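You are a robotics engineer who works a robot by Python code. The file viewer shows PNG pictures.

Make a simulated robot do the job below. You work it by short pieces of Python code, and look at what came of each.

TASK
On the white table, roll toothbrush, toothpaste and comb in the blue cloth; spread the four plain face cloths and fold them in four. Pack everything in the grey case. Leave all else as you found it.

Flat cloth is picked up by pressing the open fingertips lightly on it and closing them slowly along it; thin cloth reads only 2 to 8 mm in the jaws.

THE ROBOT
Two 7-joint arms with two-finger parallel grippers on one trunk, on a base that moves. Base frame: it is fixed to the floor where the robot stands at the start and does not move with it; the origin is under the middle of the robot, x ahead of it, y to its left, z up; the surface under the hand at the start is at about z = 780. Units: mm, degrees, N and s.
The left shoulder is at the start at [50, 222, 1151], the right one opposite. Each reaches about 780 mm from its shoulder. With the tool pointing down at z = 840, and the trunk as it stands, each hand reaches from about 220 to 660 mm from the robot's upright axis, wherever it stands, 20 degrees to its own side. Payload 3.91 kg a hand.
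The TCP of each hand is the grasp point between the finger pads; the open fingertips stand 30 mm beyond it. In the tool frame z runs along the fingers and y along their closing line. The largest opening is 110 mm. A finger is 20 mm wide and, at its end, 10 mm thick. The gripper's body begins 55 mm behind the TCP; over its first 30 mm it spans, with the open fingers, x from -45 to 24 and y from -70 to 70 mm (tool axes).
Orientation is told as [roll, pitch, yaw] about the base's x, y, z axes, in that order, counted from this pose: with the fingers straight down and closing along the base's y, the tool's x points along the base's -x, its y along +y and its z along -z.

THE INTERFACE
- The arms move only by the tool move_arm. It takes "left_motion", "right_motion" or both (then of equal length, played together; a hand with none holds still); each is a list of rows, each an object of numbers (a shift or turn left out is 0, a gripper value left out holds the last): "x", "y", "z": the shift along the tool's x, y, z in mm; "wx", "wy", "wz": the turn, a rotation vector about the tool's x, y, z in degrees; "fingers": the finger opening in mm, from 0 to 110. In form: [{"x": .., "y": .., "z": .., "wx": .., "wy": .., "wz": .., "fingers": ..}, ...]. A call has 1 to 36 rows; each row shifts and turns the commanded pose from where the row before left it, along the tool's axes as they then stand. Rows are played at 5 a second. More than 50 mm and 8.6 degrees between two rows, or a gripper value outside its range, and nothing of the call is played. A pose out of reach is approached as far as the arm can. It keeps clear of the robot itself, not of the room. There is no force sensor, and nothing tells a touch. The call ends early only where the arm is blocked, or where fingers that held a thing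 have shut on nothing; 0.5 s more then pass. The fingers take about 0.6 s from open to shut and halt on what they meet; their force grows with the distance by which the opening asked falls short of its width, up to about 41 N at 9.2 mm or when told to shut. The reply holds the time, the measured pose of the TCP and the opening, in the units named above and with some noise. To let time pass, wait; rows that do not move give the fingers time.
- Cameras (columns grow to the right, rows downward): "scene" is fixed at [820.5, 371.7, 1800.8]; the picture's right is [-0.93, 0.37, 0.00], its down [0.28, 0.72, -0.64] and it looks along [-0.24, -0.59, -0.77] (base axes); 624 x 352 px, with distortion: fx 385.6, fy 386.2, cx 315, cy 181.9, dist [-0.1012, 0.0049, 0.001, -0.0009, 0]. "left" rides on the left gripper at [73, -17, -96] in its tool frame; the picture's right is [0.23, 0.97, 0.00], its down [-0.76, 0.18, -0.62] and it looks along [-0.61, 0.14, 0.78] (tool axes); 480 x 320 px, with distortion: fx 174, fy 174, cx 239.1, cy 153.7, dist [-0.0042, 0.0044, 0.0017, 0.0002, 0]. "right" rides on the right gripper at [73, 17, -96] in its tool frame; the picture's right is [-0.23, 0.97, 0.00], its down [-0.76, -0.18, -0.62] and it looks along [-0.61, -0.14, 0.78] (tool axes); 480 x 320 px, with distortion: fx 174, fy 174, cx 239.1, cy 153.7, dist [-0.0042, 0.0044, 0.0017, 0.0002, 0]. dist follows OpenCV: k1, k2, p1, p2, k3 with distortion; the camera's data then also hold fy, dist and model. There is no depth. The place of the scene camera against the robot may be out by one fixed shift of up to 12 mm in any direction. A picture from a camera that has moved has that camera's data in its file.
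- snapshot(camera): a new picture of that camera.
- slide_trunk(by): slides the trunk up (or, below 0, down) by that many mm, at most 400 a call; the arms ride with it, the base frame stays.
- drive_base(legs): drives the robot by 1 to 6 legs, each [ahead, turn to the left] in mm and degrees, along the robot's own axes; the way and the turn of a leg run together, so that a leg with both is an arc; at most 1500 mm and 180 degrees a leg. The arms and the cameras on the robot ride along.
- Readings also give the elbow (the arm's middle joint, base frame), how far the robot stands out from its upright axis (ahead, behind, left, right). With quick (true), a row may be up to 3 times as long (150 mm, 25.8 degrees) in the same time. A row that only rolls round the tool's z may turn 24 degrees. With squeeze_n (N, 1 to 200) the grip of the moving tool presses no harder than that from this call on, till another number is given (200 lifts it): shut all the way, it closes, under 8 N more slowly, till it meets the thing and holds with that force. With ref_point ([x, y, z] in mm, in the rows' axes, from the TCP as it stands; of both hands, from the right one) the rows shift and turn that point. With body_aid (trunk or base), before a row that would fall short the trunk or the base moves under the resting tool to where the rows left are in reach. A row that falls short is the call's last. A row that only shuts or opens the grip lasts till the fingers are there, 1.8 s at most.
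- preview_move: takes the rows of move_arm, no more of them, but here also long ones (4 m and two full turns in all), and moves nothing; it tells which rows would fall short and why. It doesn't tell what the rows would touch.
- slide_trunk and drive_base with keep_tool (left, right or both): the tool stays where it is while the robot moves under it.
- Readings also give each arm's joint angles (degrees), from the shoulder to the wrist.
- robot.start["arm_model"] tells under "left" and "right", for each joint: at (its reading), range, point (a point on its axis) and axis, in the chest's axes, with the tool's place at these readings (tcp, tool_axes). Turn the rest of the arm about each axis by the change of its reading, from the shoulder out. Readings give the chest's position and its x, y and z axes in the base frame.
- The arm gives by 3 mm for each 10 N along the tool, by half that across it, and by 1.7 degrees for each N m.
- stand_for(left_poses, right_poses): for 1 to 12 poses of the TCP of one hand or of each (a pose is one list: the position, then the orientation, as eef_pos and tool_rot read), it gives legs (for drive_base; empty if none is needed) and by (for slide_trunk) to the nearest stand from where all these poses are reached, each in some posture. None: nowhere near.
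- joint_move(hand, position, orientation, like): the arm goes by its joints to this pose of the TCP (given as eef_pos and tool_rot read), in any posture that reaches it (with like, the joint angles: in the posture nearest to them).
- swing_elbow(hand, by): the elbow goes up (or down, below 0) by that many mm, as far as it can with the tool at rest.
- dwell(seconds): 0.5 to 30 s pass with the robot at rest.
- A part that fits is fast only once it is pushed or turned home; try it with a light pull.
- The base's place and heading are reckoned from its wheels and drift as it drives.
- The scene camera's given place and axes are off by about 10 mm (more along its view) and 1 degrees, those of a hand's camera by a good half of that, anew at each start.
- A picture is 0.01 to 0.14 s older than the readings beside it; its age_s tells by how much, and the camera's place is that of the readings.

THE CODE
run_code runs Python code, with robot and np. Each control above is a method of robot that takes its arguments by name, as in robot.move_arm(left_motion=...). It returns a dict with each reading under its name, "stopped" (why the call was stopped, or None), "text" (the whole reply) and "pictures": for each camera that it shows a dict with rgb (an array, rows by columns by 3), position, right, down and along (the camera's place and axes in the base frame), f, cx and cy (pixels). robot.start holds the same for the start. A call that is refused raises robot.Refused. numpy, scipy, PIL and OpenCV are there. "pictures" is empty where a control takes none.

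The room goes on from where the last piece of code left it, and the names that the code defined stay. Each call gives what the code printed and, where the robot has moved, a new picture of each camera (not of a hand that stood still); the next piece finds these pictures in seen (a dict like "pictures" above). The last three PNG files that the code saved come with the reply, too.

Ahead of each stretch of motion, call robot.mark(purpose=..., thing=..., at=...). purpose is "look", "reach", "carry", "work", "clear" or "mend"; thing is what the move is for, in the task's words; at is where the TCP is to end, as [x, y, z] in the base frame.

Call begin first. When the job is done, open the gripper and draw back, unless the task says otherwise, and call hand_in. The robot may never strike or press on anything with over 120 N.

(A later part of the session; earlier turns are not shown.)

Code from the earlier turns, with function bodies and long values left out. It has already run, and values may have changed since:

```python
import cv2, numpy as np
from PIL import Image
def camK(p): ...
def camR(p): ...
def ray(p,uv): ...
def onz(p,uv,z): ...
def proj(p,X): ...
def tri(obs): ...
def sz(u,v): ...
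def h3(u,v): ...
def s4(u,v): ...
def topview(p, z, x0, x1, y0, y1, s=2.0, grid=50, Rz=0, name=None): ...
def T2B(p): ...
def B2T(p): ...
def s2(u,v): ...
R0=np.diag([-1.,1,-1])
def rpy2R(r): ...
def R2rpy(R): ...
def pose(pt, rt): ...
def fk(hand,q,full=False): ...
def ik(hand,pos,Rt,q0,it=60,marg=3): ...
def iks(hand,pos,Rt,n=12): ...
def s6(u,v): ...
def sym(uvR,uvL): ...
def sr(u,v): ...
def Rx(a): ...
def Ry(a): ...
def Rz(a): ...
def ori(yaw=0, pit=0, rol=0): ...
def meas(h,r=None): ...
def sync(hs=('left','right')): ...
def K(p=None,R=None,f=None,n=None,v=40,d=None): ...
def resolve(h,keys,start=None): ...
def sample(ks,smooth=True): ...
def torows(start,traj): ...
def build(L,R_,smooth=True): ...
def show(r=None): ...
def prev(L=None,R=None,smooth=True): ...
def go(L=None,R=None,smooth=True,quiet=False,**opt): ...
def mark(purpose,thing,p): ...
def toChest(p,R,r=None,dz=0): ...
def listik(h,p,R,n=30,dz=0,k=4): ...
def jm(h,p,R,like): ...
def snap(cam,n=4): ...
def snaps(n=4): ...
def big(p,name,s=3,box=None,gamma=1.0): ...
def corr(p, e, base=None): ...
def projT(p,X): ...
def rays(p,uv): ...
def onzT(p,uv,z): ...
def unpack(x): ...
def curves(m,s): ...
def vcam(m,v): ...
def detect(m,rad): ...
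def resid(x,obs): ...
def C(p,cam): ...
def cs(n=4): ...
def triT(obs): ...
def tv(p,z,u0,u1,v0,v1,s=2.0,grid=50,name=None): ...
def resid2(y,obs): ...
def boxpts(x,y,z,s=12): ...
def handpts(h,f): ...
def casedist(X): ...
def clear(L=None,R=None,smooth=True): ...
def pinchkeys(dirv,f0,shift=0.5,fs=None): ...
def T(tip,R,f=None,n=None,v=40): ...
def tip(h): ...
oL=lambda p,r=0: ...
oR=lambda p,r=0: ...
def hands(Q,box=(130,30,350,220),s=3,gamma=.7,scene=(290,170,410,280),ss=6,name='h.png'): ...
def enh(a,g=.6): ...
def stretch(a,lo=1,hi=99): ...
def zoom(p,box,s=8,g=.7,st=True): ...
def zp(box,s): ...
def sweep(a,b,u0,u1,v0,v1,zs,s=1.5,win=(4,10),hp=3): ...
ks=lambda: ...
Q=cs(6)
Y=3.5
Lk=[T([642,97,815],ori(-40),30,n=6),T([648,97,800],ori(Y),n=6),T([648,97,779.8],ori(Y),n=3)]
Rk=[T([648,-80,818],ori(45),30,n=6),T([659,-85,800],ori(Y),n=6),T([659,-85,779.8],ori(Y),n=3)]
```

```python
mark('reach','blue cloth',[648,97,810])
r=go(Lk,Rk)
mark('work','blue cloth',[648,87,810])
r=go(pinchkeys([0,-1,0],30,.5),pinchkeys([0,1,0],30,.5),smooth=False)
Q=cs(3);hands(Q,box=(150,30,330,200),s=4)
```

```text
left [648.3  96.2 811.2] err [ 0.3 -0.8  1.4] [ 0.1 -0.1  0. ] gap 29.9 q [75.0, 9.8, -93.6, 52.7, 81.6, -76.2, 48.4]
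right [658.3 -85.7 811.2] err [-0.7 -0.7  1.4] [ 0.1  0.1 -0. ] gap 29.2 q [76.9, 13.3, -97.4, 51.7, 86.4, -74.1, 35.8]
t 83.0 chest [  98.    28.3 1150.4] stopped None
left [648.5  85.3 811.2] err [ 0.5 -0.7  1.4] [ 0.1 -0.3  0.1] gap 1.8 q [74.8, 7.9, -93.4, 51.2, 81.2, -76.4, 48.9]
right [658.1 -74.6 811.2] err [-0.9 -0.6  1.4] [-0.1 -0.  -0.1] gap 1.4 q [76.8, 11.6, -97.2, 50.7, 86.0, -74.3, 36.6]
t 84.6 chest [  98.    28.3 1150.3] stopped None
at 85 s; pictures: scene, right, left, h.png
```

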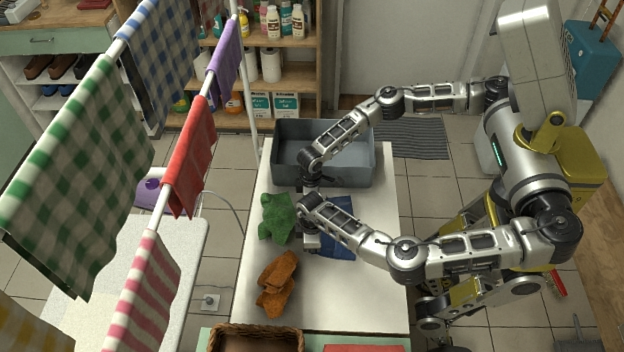

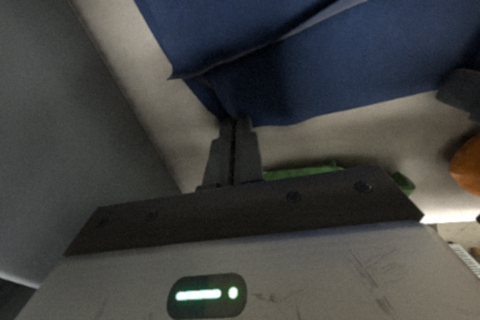

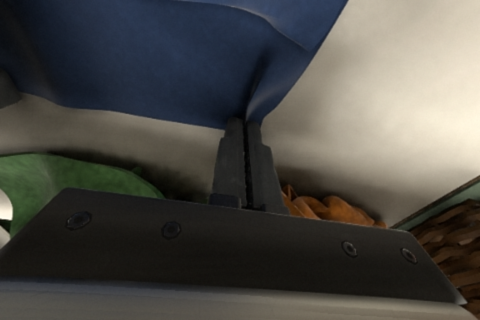

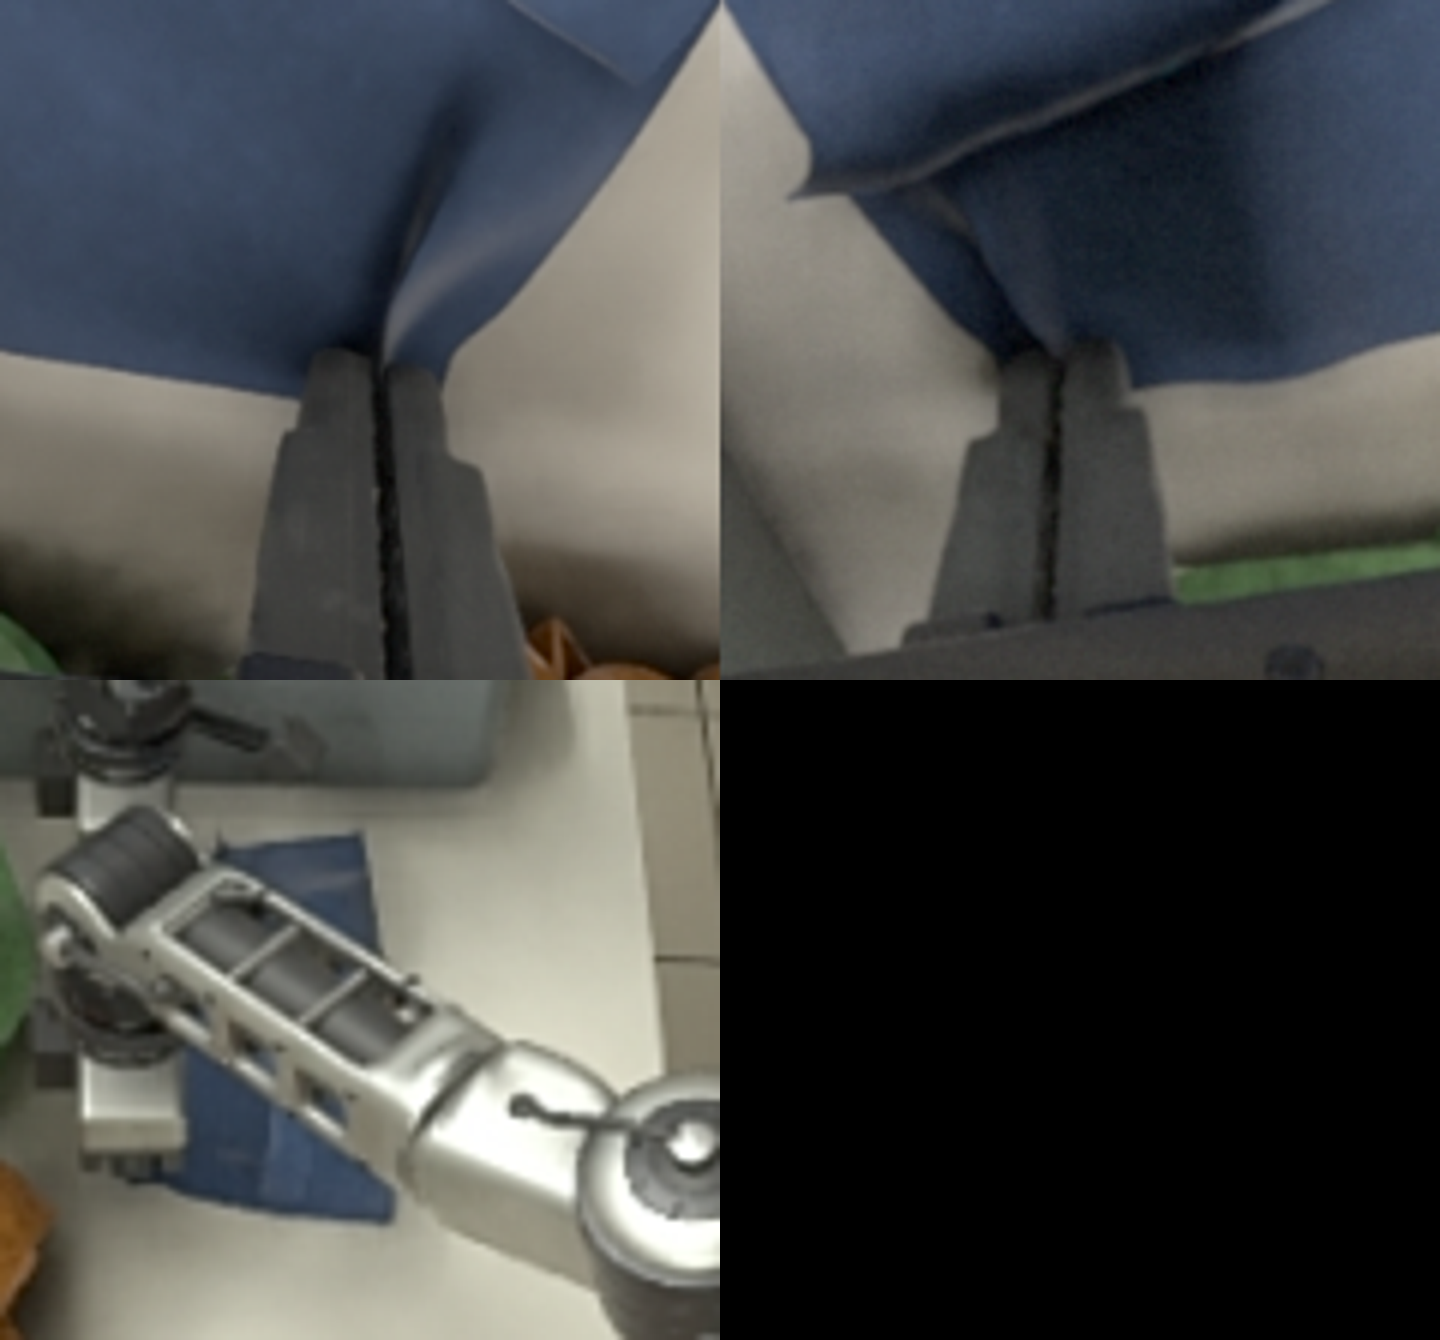

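```python
oy=lambda p,y=0,r=0:Rz(y)@Rx(r)@Ry(p)@R0
Lk=[T([644,85,797],oy(-3,Y),n=2),T([625,85,830],oy(-12,Y),n=3),T([585,83,850],oy(-25,Y),n=3),T([545,82,838],oy(-38,Y),n=3)]
Rk=[T([654,-75,797],oy(-3,Y),n=2),T([635,-76,830],oy(-12,Y),n=3),T([595,-78,850],oy(-25,Y),n=3),T([555,-80,838],oy(-38,Y),n=3)]
clear(Lk,Rk)
mark('work','blue cloth',[490,80,832])
r=go(Lk,Rk)
Q=cs(3);hands(Q,box=(90,0,390,200),s=3)
```

```text
11 {'left case': (172.7, 11), 'left tip-table': (7.7, 1), 'left body-table': (89.3, 11), 'right case': (10.8, 11), 'right tip-table': (7.7, 1), 'right body-table': (89.3, 11), 'hands': (46.2, 1)}
left [526.5  80.1 861.2] err [-0.  -0.8 -0.4] [-0.1 -0.2 -0. ] gap 1.8 q [79.5, 23.5, -108.4, 116.2, 33.2, -84.3, 108.1]
right [535.9 -82.  861.7] err [-0.6 -0.9  0.1] [-0.1  0.1 -0.1] gap 1.8 q [78.9, 37.6, -107.6, 120.9, 29.8, -73.8, 95.0]
t 87.3 chest [  98.6   28.4 1150.6] stopped None
at 87 s; pictures: scene, right, left, h.png
```

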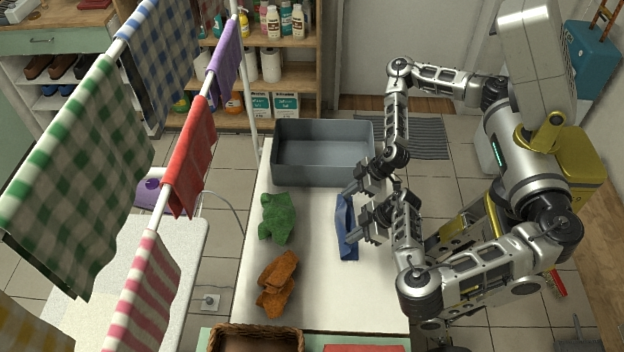

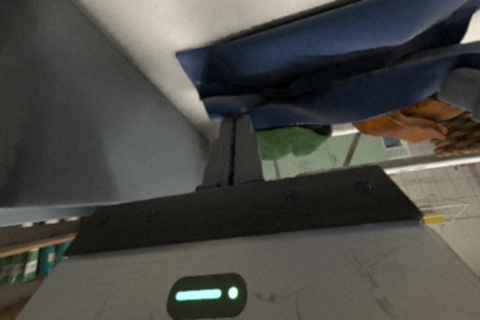

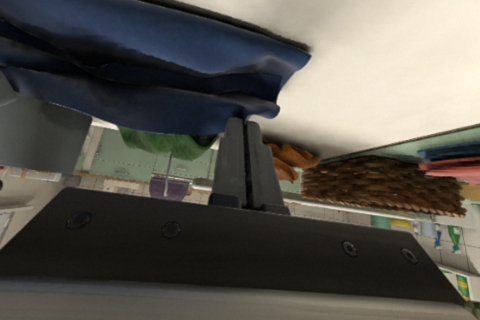

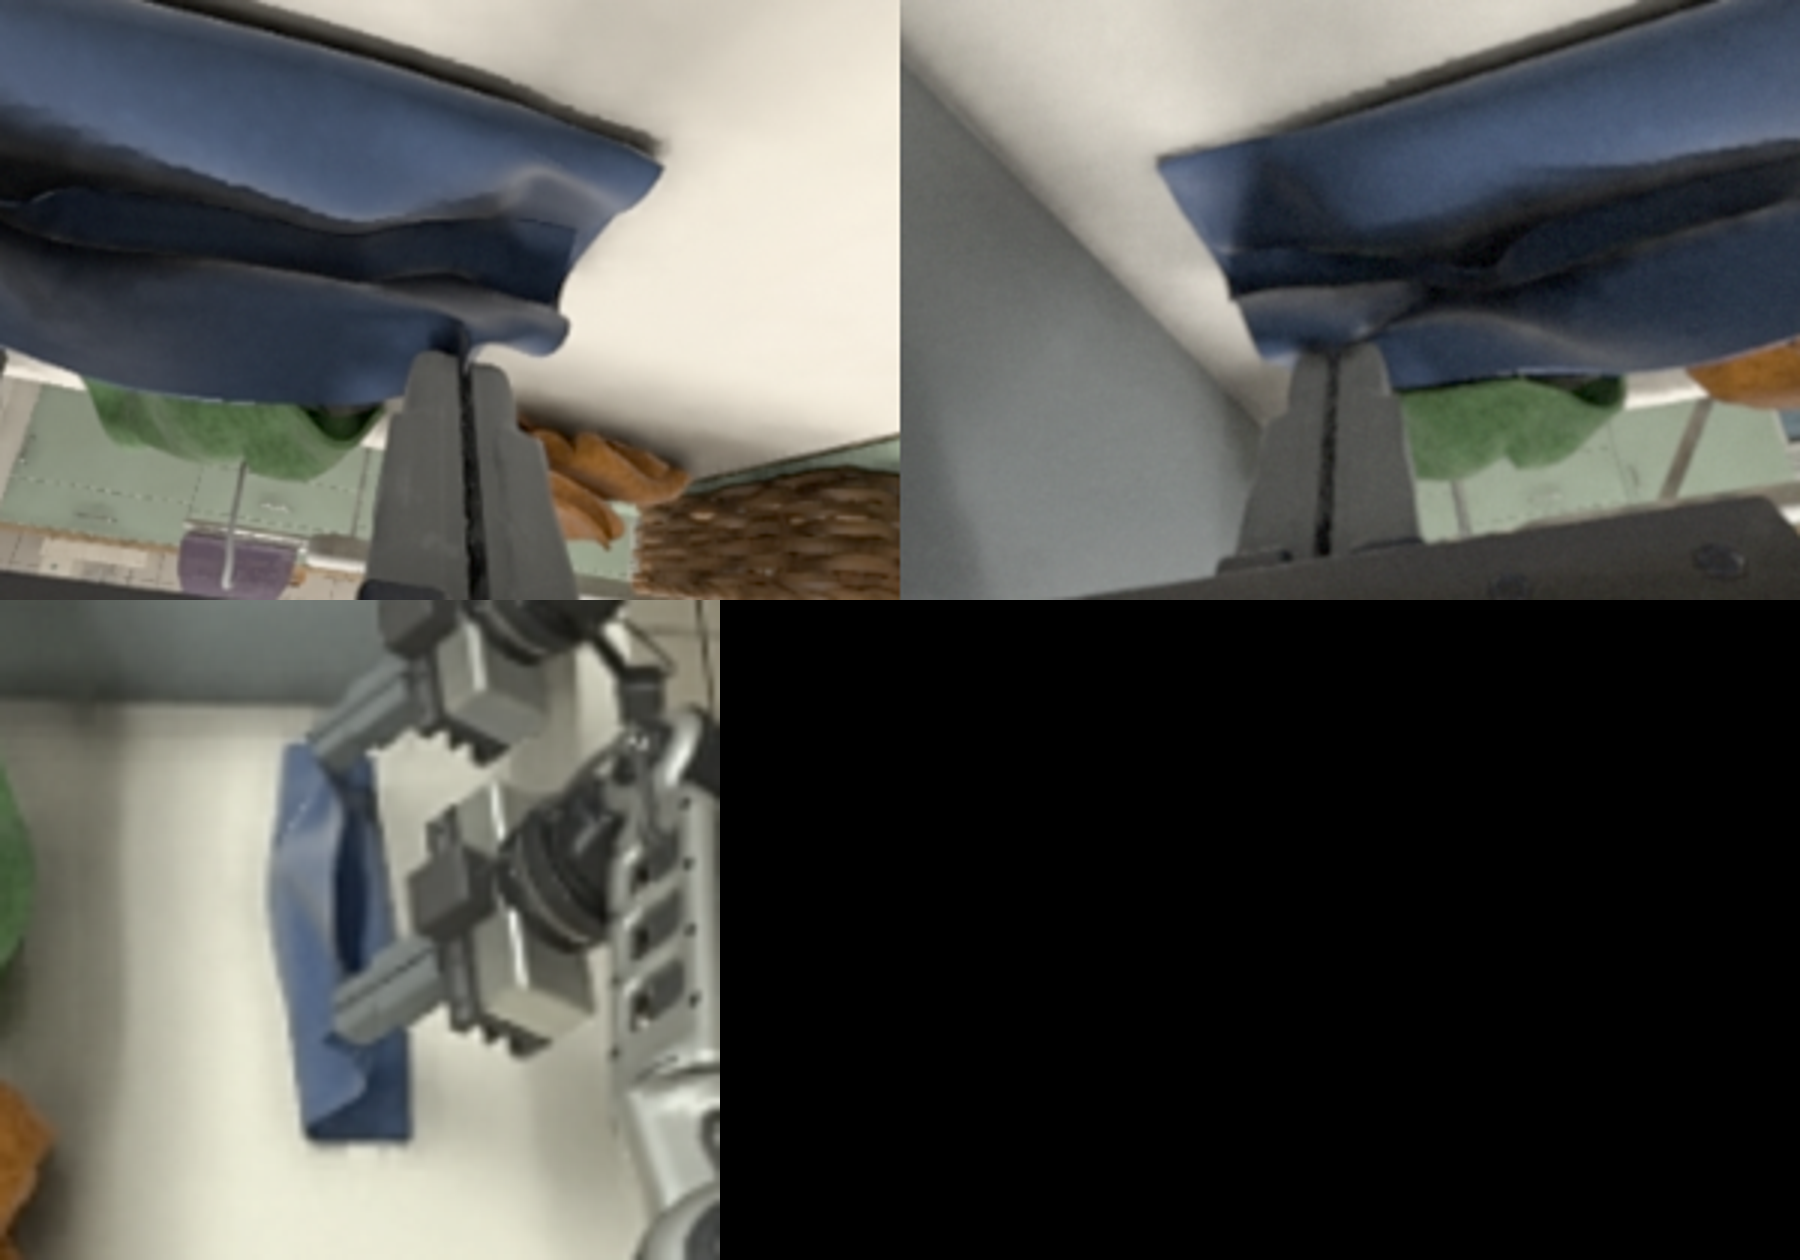

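```python
Lk=[T([515,81,822],oy(-48,Y),n=2),T([492,80,805],oy(-62,2),n=3)]
Rk=[T([523,-81,822],oy(-48,Y),n=2),T([498,-82,805],oy(-62,2),n=3)]
clear(Lk,Rk);prev(Lk,Rk)
```

```text
5 {'left case': (172.7, 1), 'left tip-table': (16.2, 5), 'left body-table': (43.7, 5), 'right case': (10.4, 1), 'right tip-table': (16.2, 5), 'right body-table': (40.8, 4), 'hands': (48.1, 4)}
rows 5 max step 22.5
every row is in reach
at 87 s; pictures: scene
```

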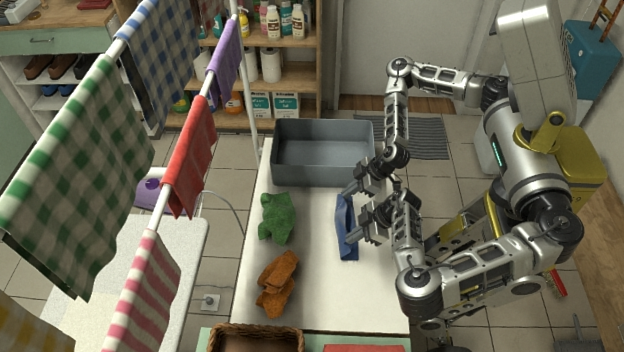

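```python
r=go(Lk,Rk)
Q=cs(3);hands(Q,box=(90,0,390,200),s=3,scene=(310,180,400,275),ss=8)
```

```text
left [465.7  78.5 819.1] err [ 0.2 -0.6  0. ] [-0.2  0.1 -0.2] gap 1.8 q [67.9, 14.5, -126.4, 118.4, -2.6, -104.7, 125.8]
right [471.2 -83.4 819.2] err [-0.3 -0.5  0.1] [-0.1 -0.2  0.1] gap 1.8 q [62.1, 33.7, -121.9, 124.7, -18.2, -93.0, 114.5]
t 88.8 chest [  98.6   28.4 1150.8] stopped None
at 89 s; pictures: scene, right, left, h.png
```

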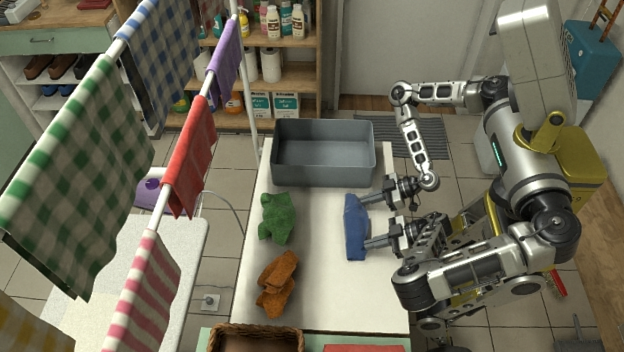

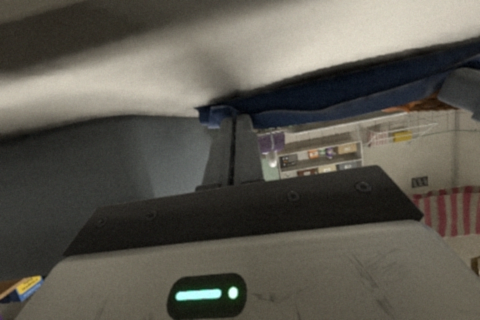

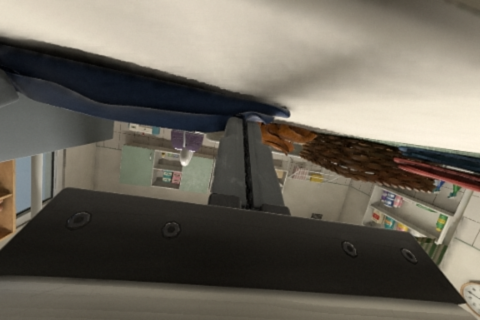

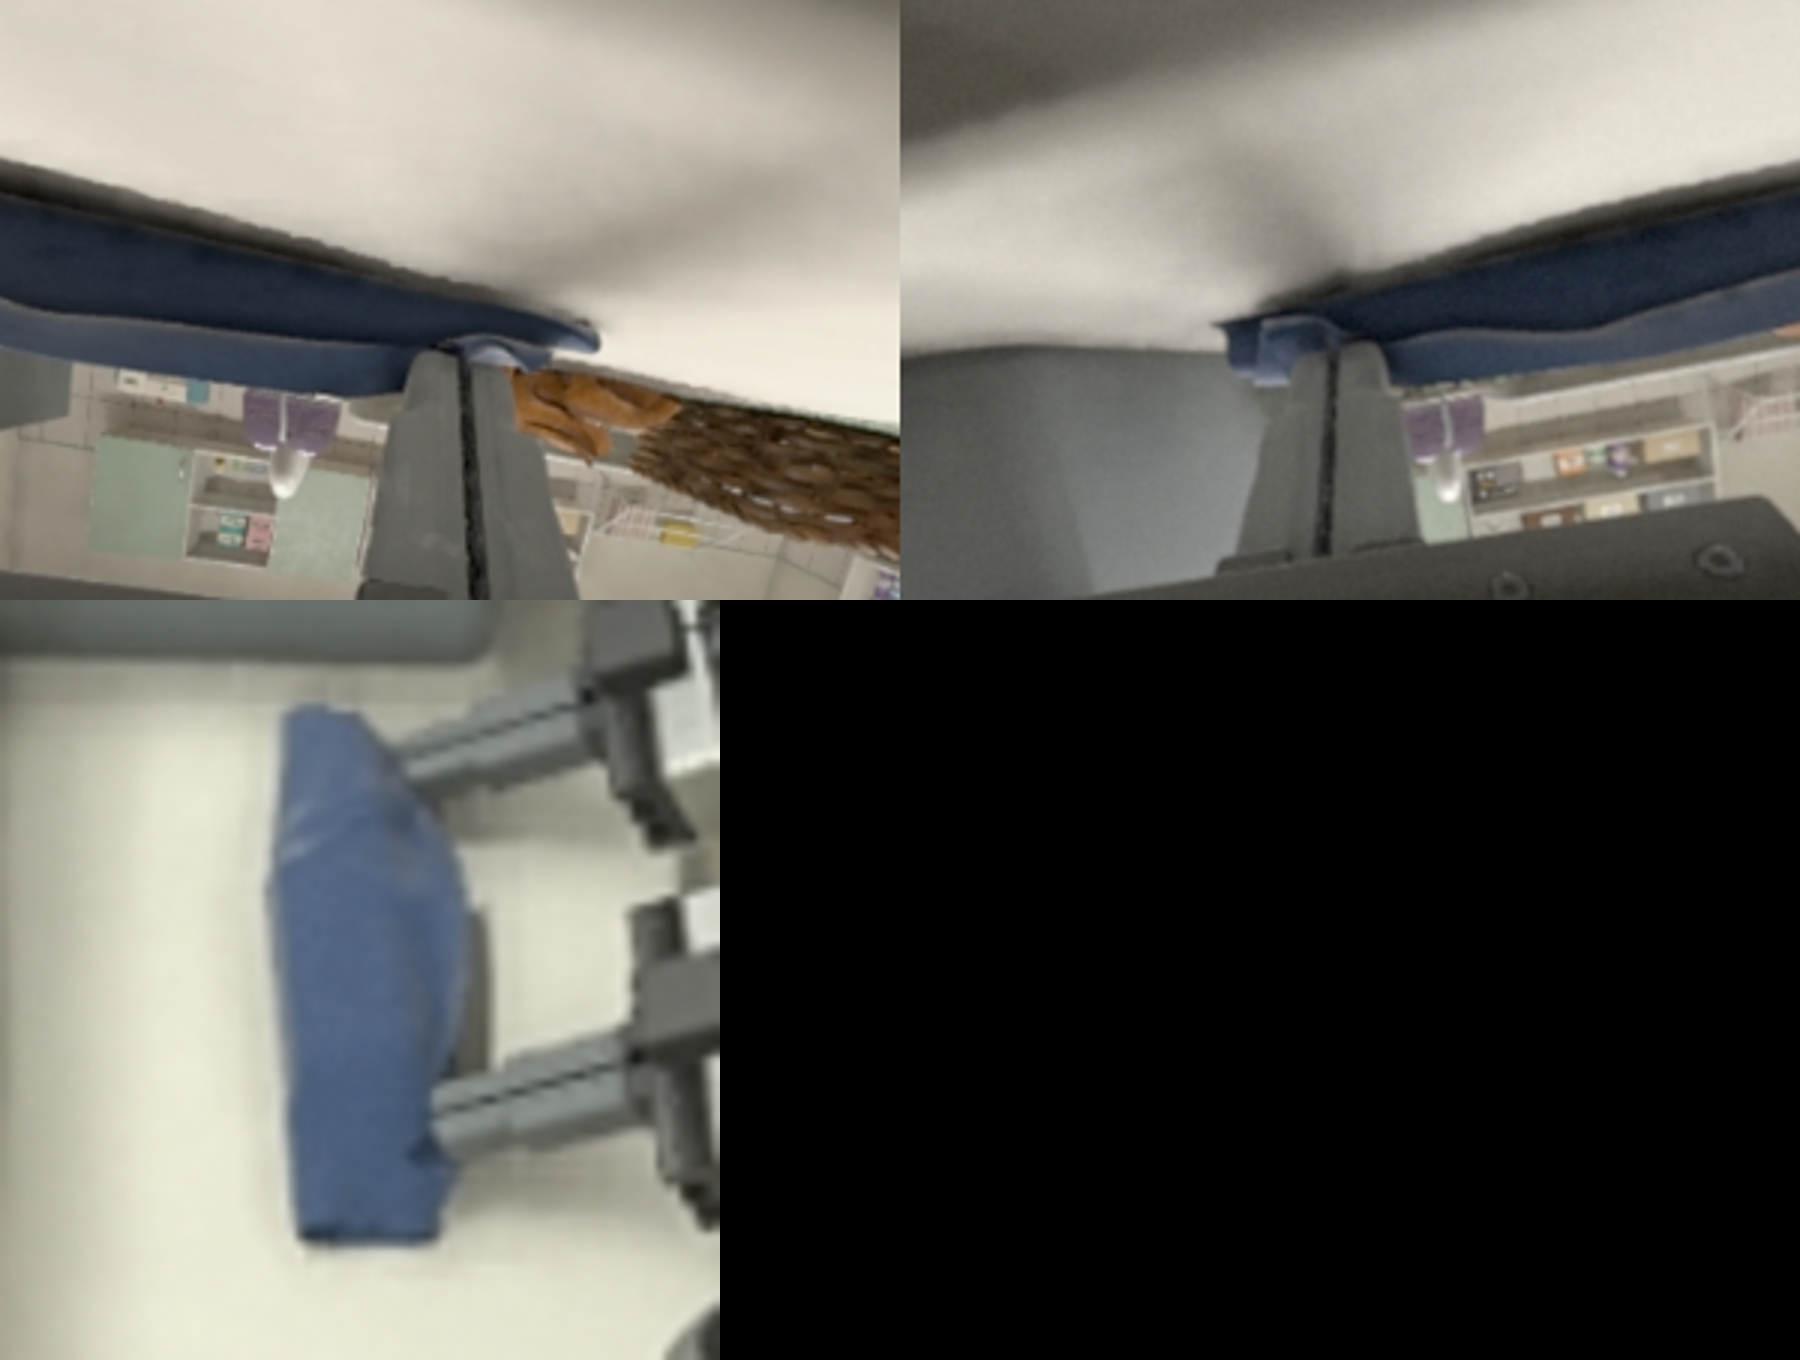

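```python
Lk=[T([488,80,794],oy(-62,2),n=2)];Rk=[T([493,-82,794],oy(-62,2),n=2)]
clear(Lk,Rk)
r=go(Lk,Rk,quiet=True)
mark('clear','blue cloth',[440,120,860])
r=go([K(f=14,n=1)],[K(f=14,n=1)],smooth=False,quiet=True)
Lk=[T([468,82,797],oy(-60,2),16,n=2),T([455,110,830],oy(-45,0),n=3)]
Rk=[T([473,-82,797],oy(-60,2),16,n=2),T([465,-70,830],oy(-45,0),n=3)]
clear(Lk,Rk)
r=go(Lk,Rk)
Q=cs(4);hands(Q,box=(60,0,420,200),s=2,scene=(310,180,400,275),ss=8)
Image.fromarray(enh(np.vstack([tv(Q['scene'],z,450,600,-150,150,3,20) for z in (785,805)]),.8)).save('t.png')
```

```text
2 {'left case': (178.8, 1), 'left tip-table': (5.2, 2), 'left body-table': (32.7, 2), 'right case': (33.0, 1), 'right tip-table': (5.2, 2), 'right body-table': (32.7, 2), 'hands': (48.1, 2)}
5 {'left case': (182.9, 1), 'left tip-table': (5.9, 1), 'left body-table': (34.9, 1), 'right case': (45.1, 1), 'right tip-table': (5.9, 1), 'right body-table': (34.9, 1), 'hands': (48.6, 1)}
left [433.7 108.5 851.1] err [-0.1 -1.5 -0.1] [ 0.1  0.1 -0.1] gap 16.6 q [74.6, 25.5, -119.8, 134.5, 14.5, -98.4, 119.9]
right [442.9 -70.8 852.1] err [-0.9 -0.8  0.9] [-0.   0.1 -0. ] gap 16.6 q [66.3, 33.6, -111.0, 134.9, 8.9, -96.3, 108.3]
t 91.7 chest [  98.4   28.2 1150.6] stopped None
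at 92 s; pictures: scene, right, left, h.png, t.png
```

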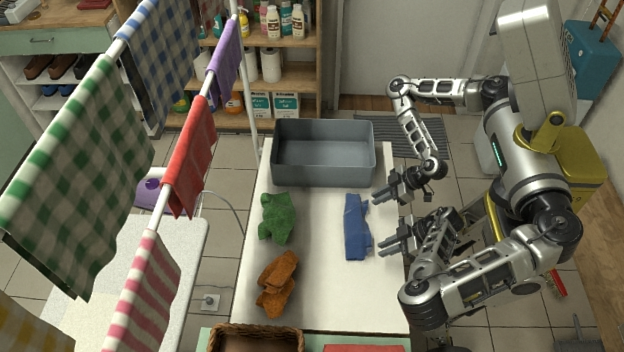

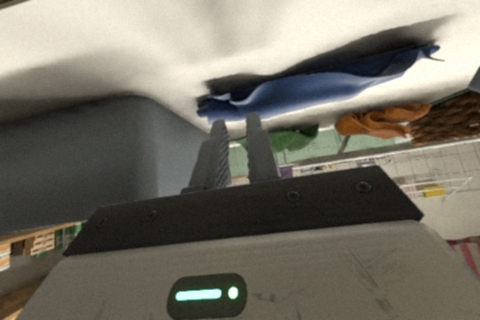

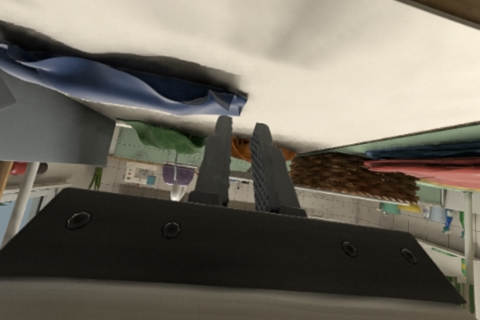

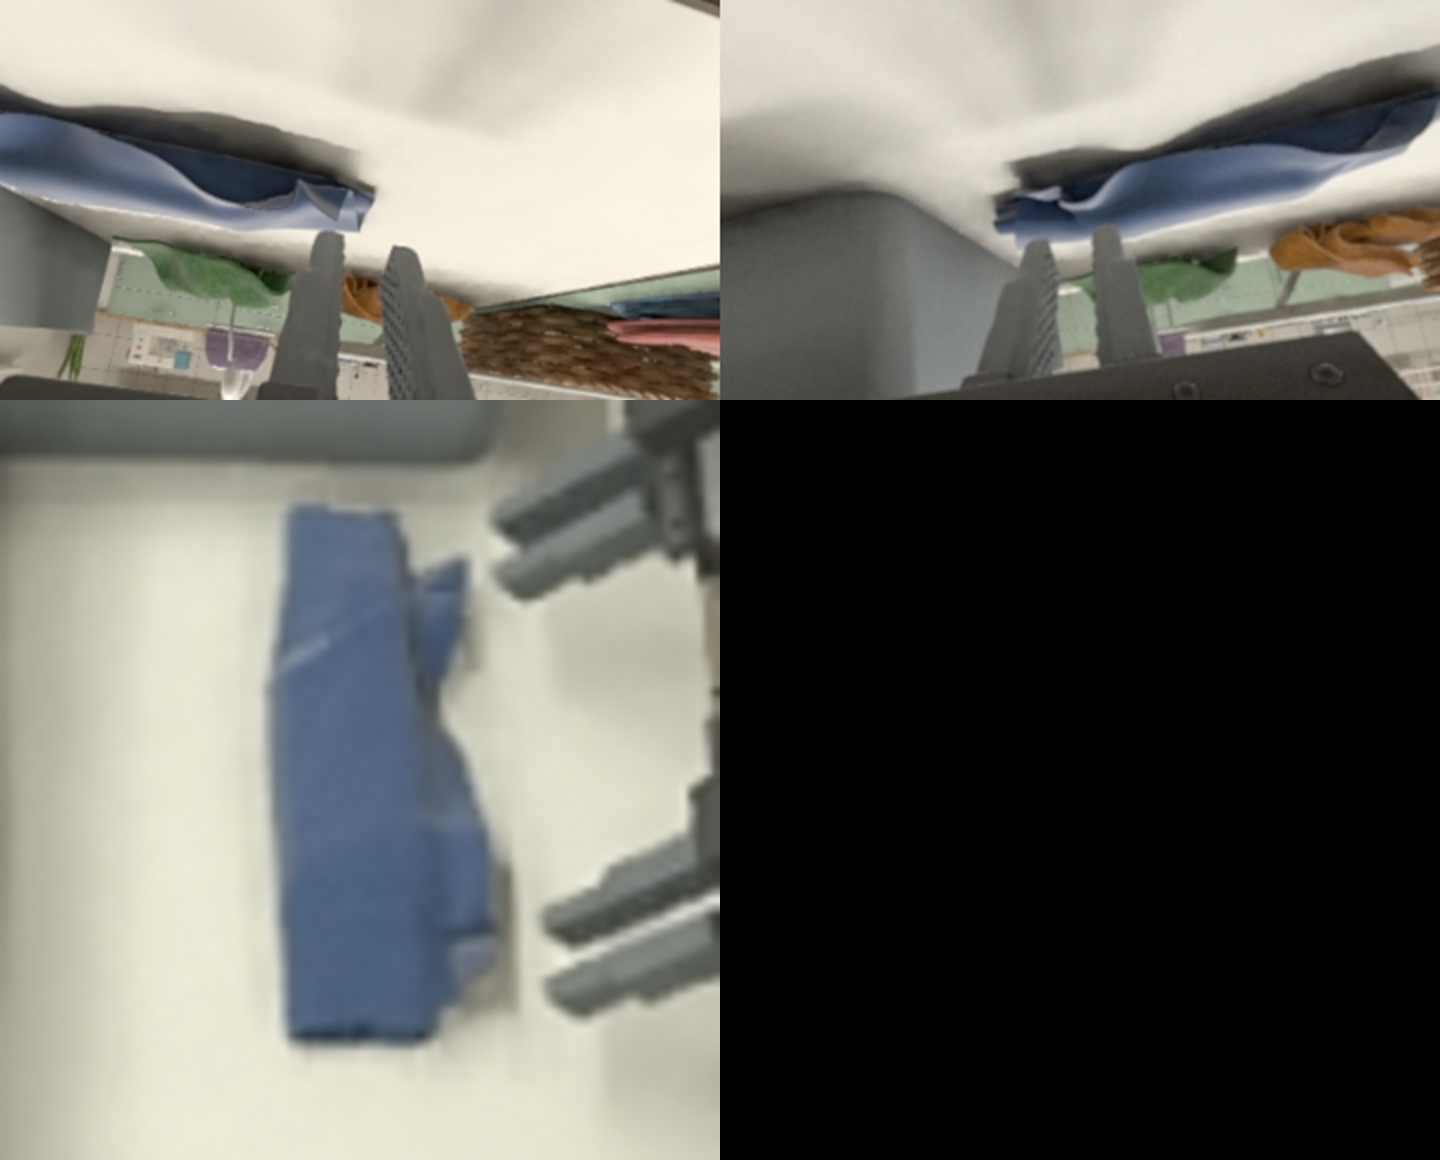

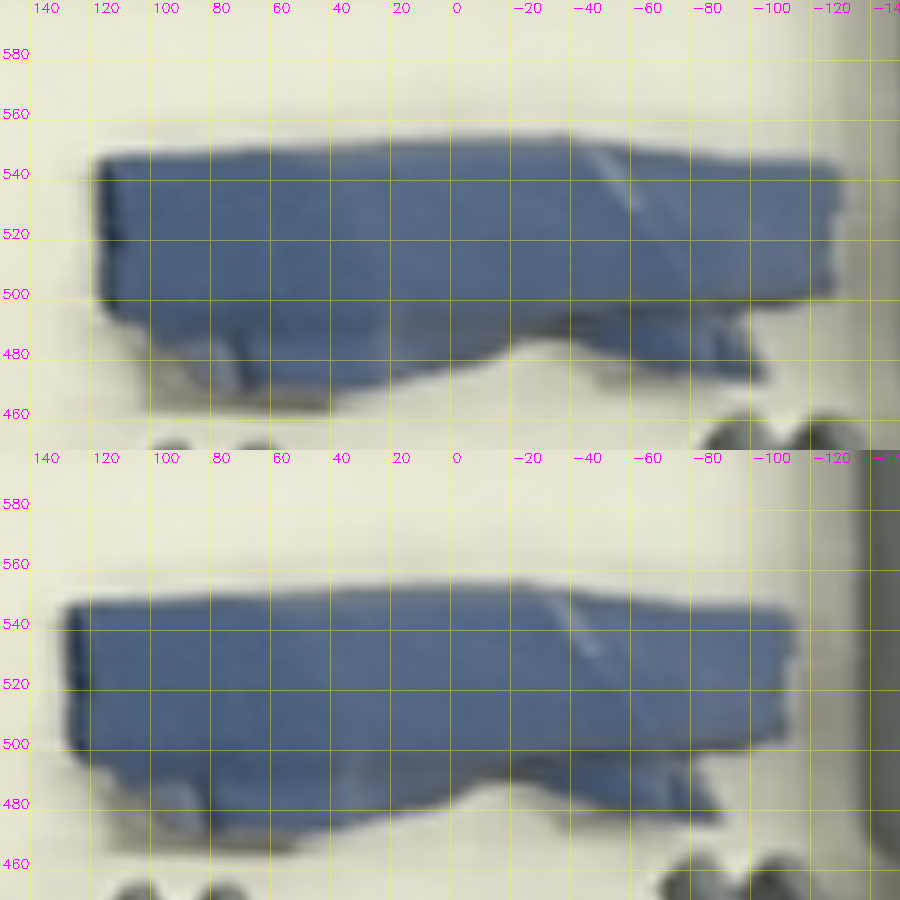

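```python
Rk=[T([485,-45,850],Ry(-25)@ori(45),60,n=7),T([517,-3,835],oR(0),86,n=7)]
Lk=[T([520,190,880],Ry(-35)@ori(-35),30,n=6),T([600,200,900],oL(-25),36,n=8)]
clear(Lk,Rk);prev(Lk,Rk)
mark('reach','rolled blue cloth',[517,-3,865])
r=go(Lk,Rk)
Q=cs(4);big(Q['right'],'r.png',4,(100,0,380,220),gamma=.6);big(Q['left'],'l.png',3,gamma=.8)
```

```text
14 {'left case': (230.0, 1), 'left tip-table': (52.7, 1), 'left body-table': (102.4, 1), 'right case': (53.5, 1), 'right tip-table': (47.2, 1), 'right body-table': (98.5, 1), 'hands': (78.4, 1)}
rows 14 max step 24.7
every row is in reach
left [587.2 198.8 927.3] err [-0.1 -1.2  0.1] [ 0.1 -0.1 -0.1] gap 35.6 q [110.7, 39.7, -126.0, 111.3, 70.0, -56.1, -11.4]
right [516.7  -3.7 865.5] err [-0.3 -0.7  0.5] [0.  0.3 0.1] gap 86.4 q [87.6, 17.8, -104.8, 94.3, 86.7, -74.7, -12.8]
t 95.2 chest [  98.6   28.4 1150.5] stopped None
at 95 s; pictures: scene, right, left, r.png, l.png
```

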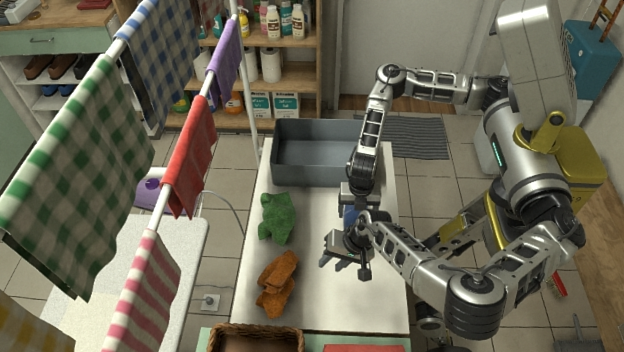

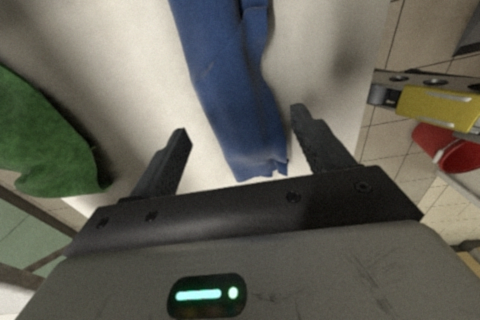

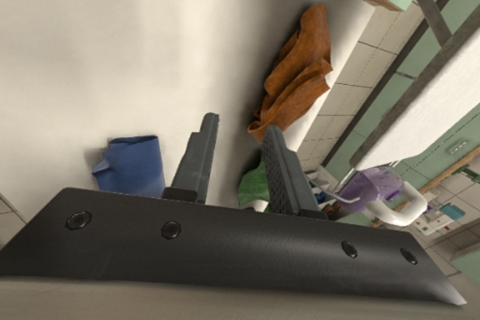

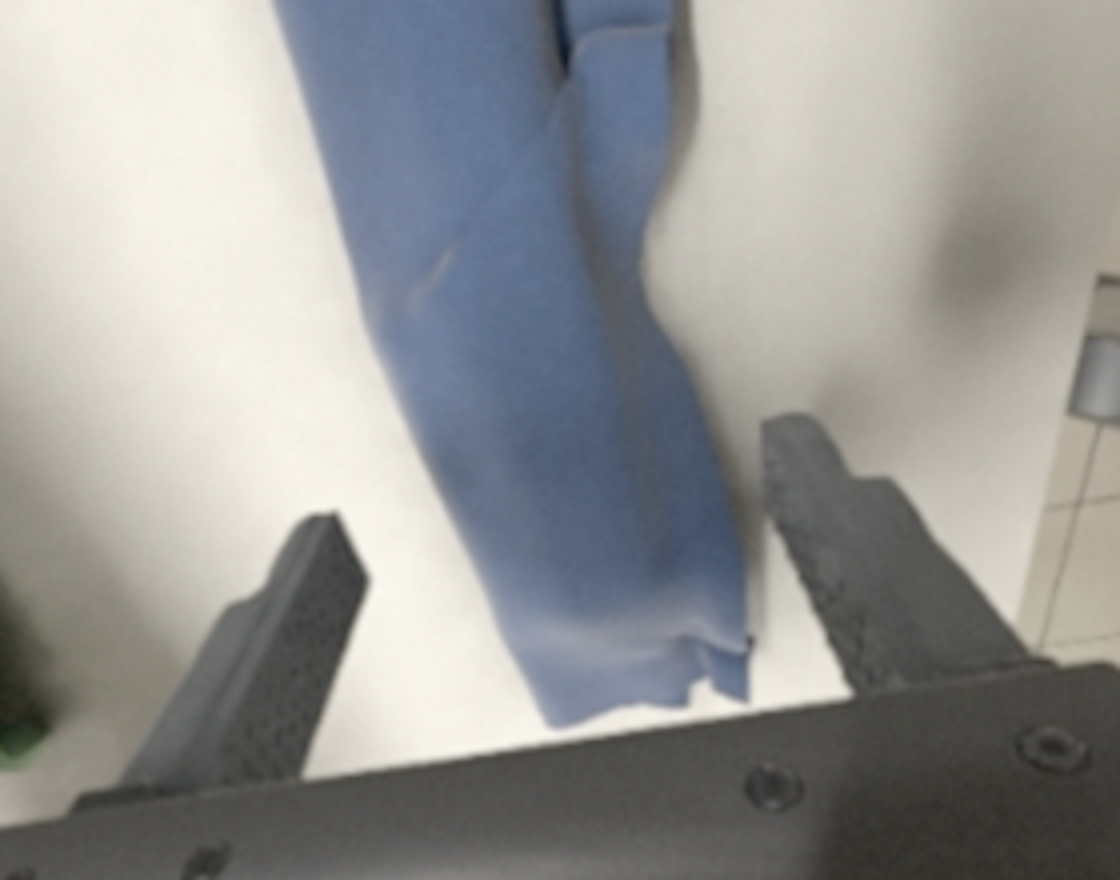

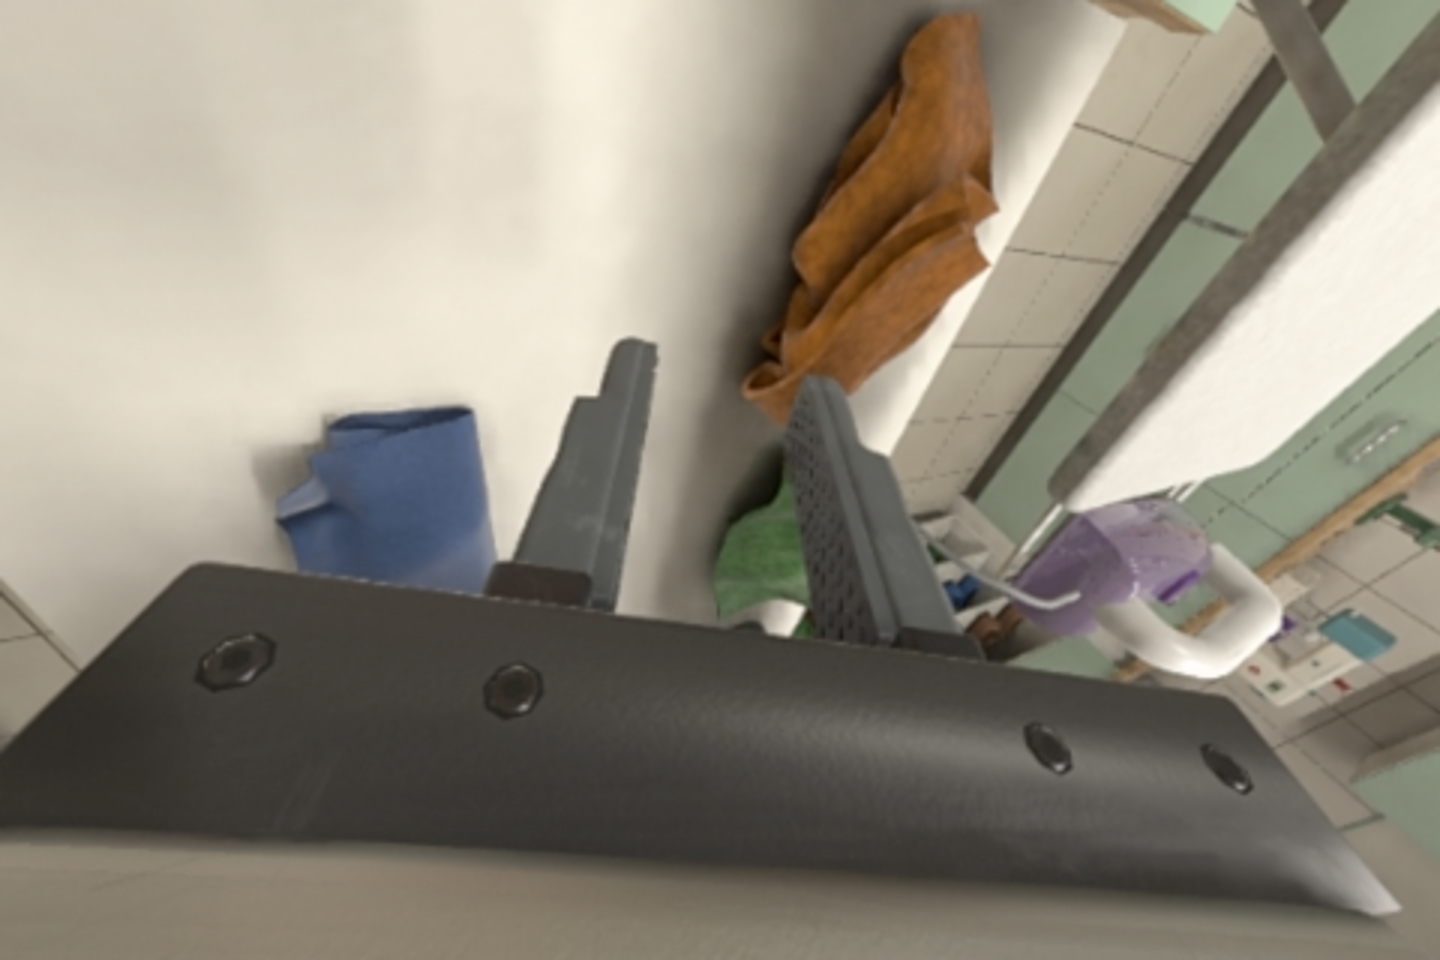

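```python
r=go(R=[T([517,-5,800],oR(0),n=2),T([517,-5,781],oR(0),n=2)],quiet=True)
mark('work','rolled blue cloth',[525,-5,811])
r=go(R=[K(d=[3,0,0],f=76,n=1),K(d=[3,0,0],f=66,n=1),K(d=[2,0,0],f=58,n=1),K(f=0,n=1),K(n=2)],smooth=False,squeeze_n=10)
Q=cs(4);big(Q['right'],'r.png',4,(100,0,380,220),gamma=.6);big(Q['left'],'l.png',6,(60,100,220,210),gamma=.7)
```

```text
left [586.9 199.  927.4] err [-0.4 -1.   0.2] [ 0.1 -0.1 -0. ] gap 35.6 q [110.5, 39.7, -126.0, 111.3, 69.8, -56.0, -11.2]
right [524.9  -5.  814.2] err [-0.1  0.   3.2] [0.1 0.1 0.1] gap 52.6 q [82.4, 15.8, -108.2, 88.3, 83.0, -69.6, -15.1]
t 99.3 chest [  98.1   28.4 1151.3] stopped None
at 100 s; pictures: scene, right, r.png, l.png
```

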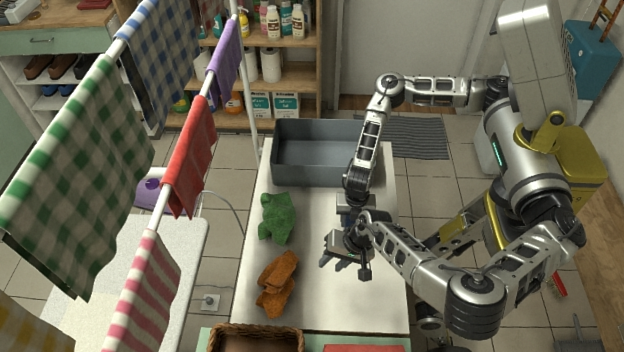

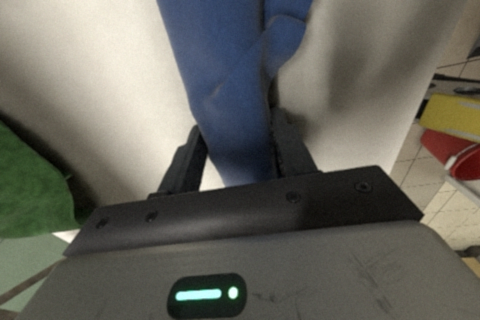

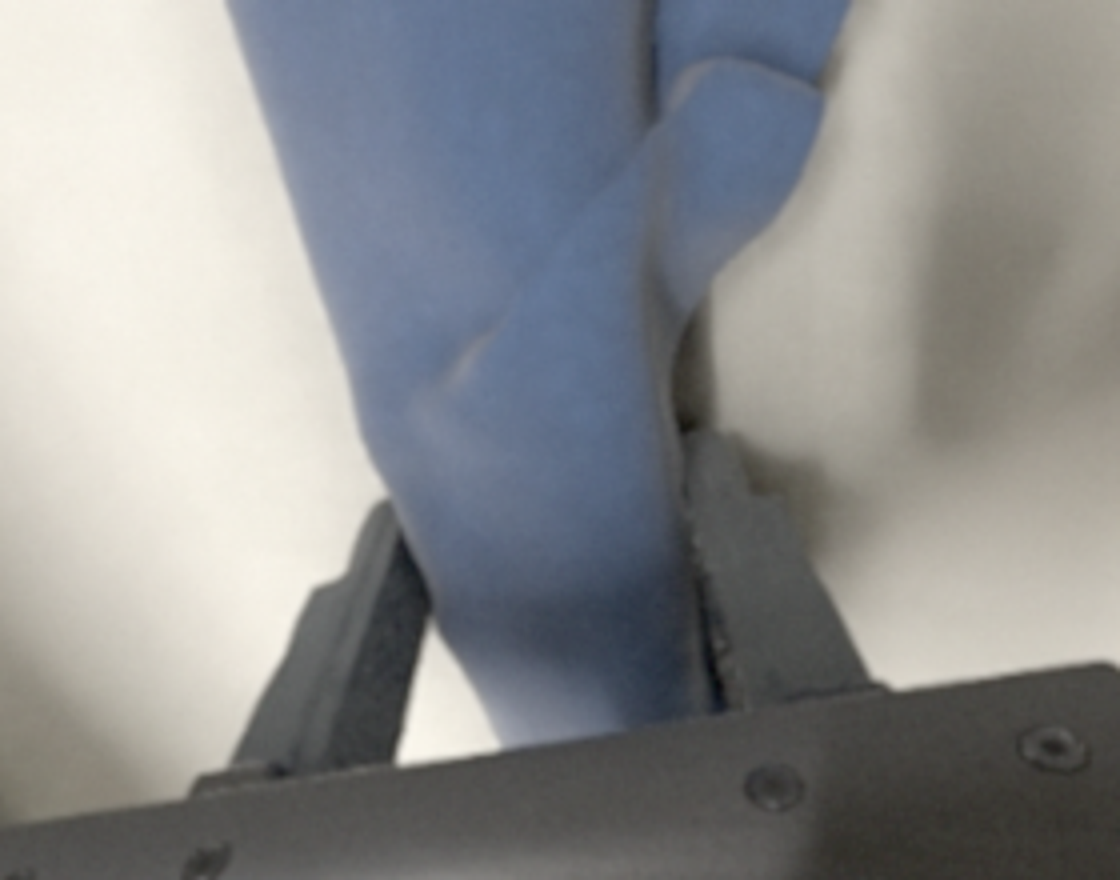

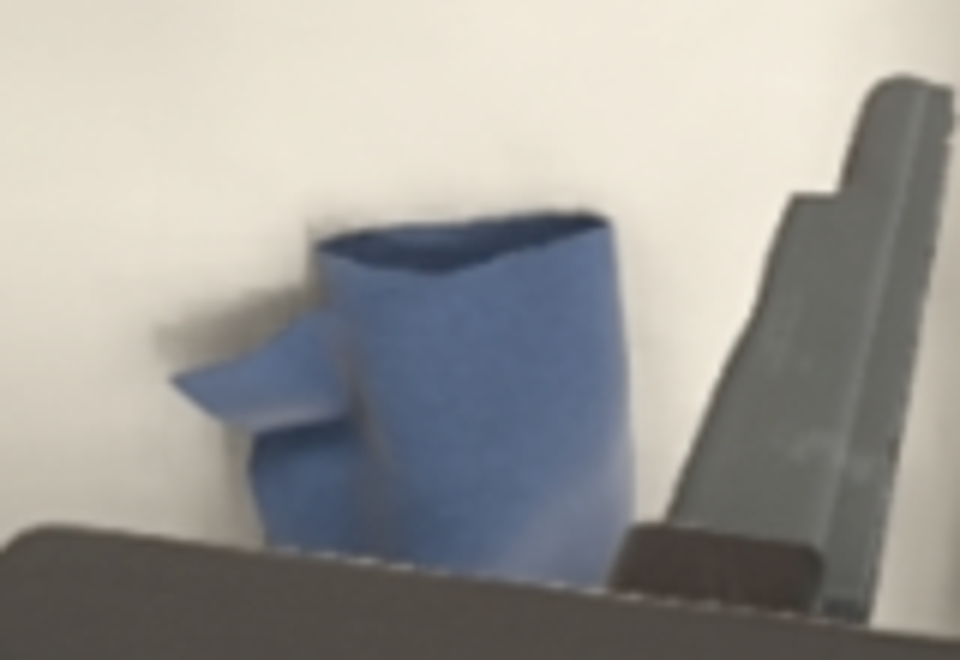

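```python
mark('carry','rolled blue cloth',[620,-312,823])
Rk=[T([525,-6,795],oR(0),n=2),T([530,-25,870],ori(80),n=3),T([560,-120,945],ori(50),n=5),T([610,-270,945],ori(10,0,-5),n=6),T([620,-305,915],ori(0,0,-12),n=3)]
clear(R=Rk);prev(R=Rk)
r=go(R=Rk[:2])
Q=cs(2);big(Q['right'],'r.png',4,(100,0,380,220),gamma=.6)
```

```text
19 {'right case': (49.6, 19), 'right tip-table': (5.4, 1), 'right body-table': (90.4, 1), 'hands': (120.6, 1)}
rows 19 max step 30.4
every row is in reach
left [587.5 199.2 927.1] err [ 0.2 -0.8 -0.1] [ 0.1 -0.1 -0. ] gap 35.6 q [110.8, 39.8, -125.9, 111.3, 70.1, -56.1, -11.4]
right [529.4 -26.3 900.8] err [-0.6 -1.3  0.8] [0.  0.  0.1] gap 52.6 q [92.2, 21.9, -103.7, 95.9, 90.8, -76.9, -6.8]
t 101.4 chest [  98.7   28.4 1149.4] stopped None
at 102 s; pictures: scene, right, r.png
```

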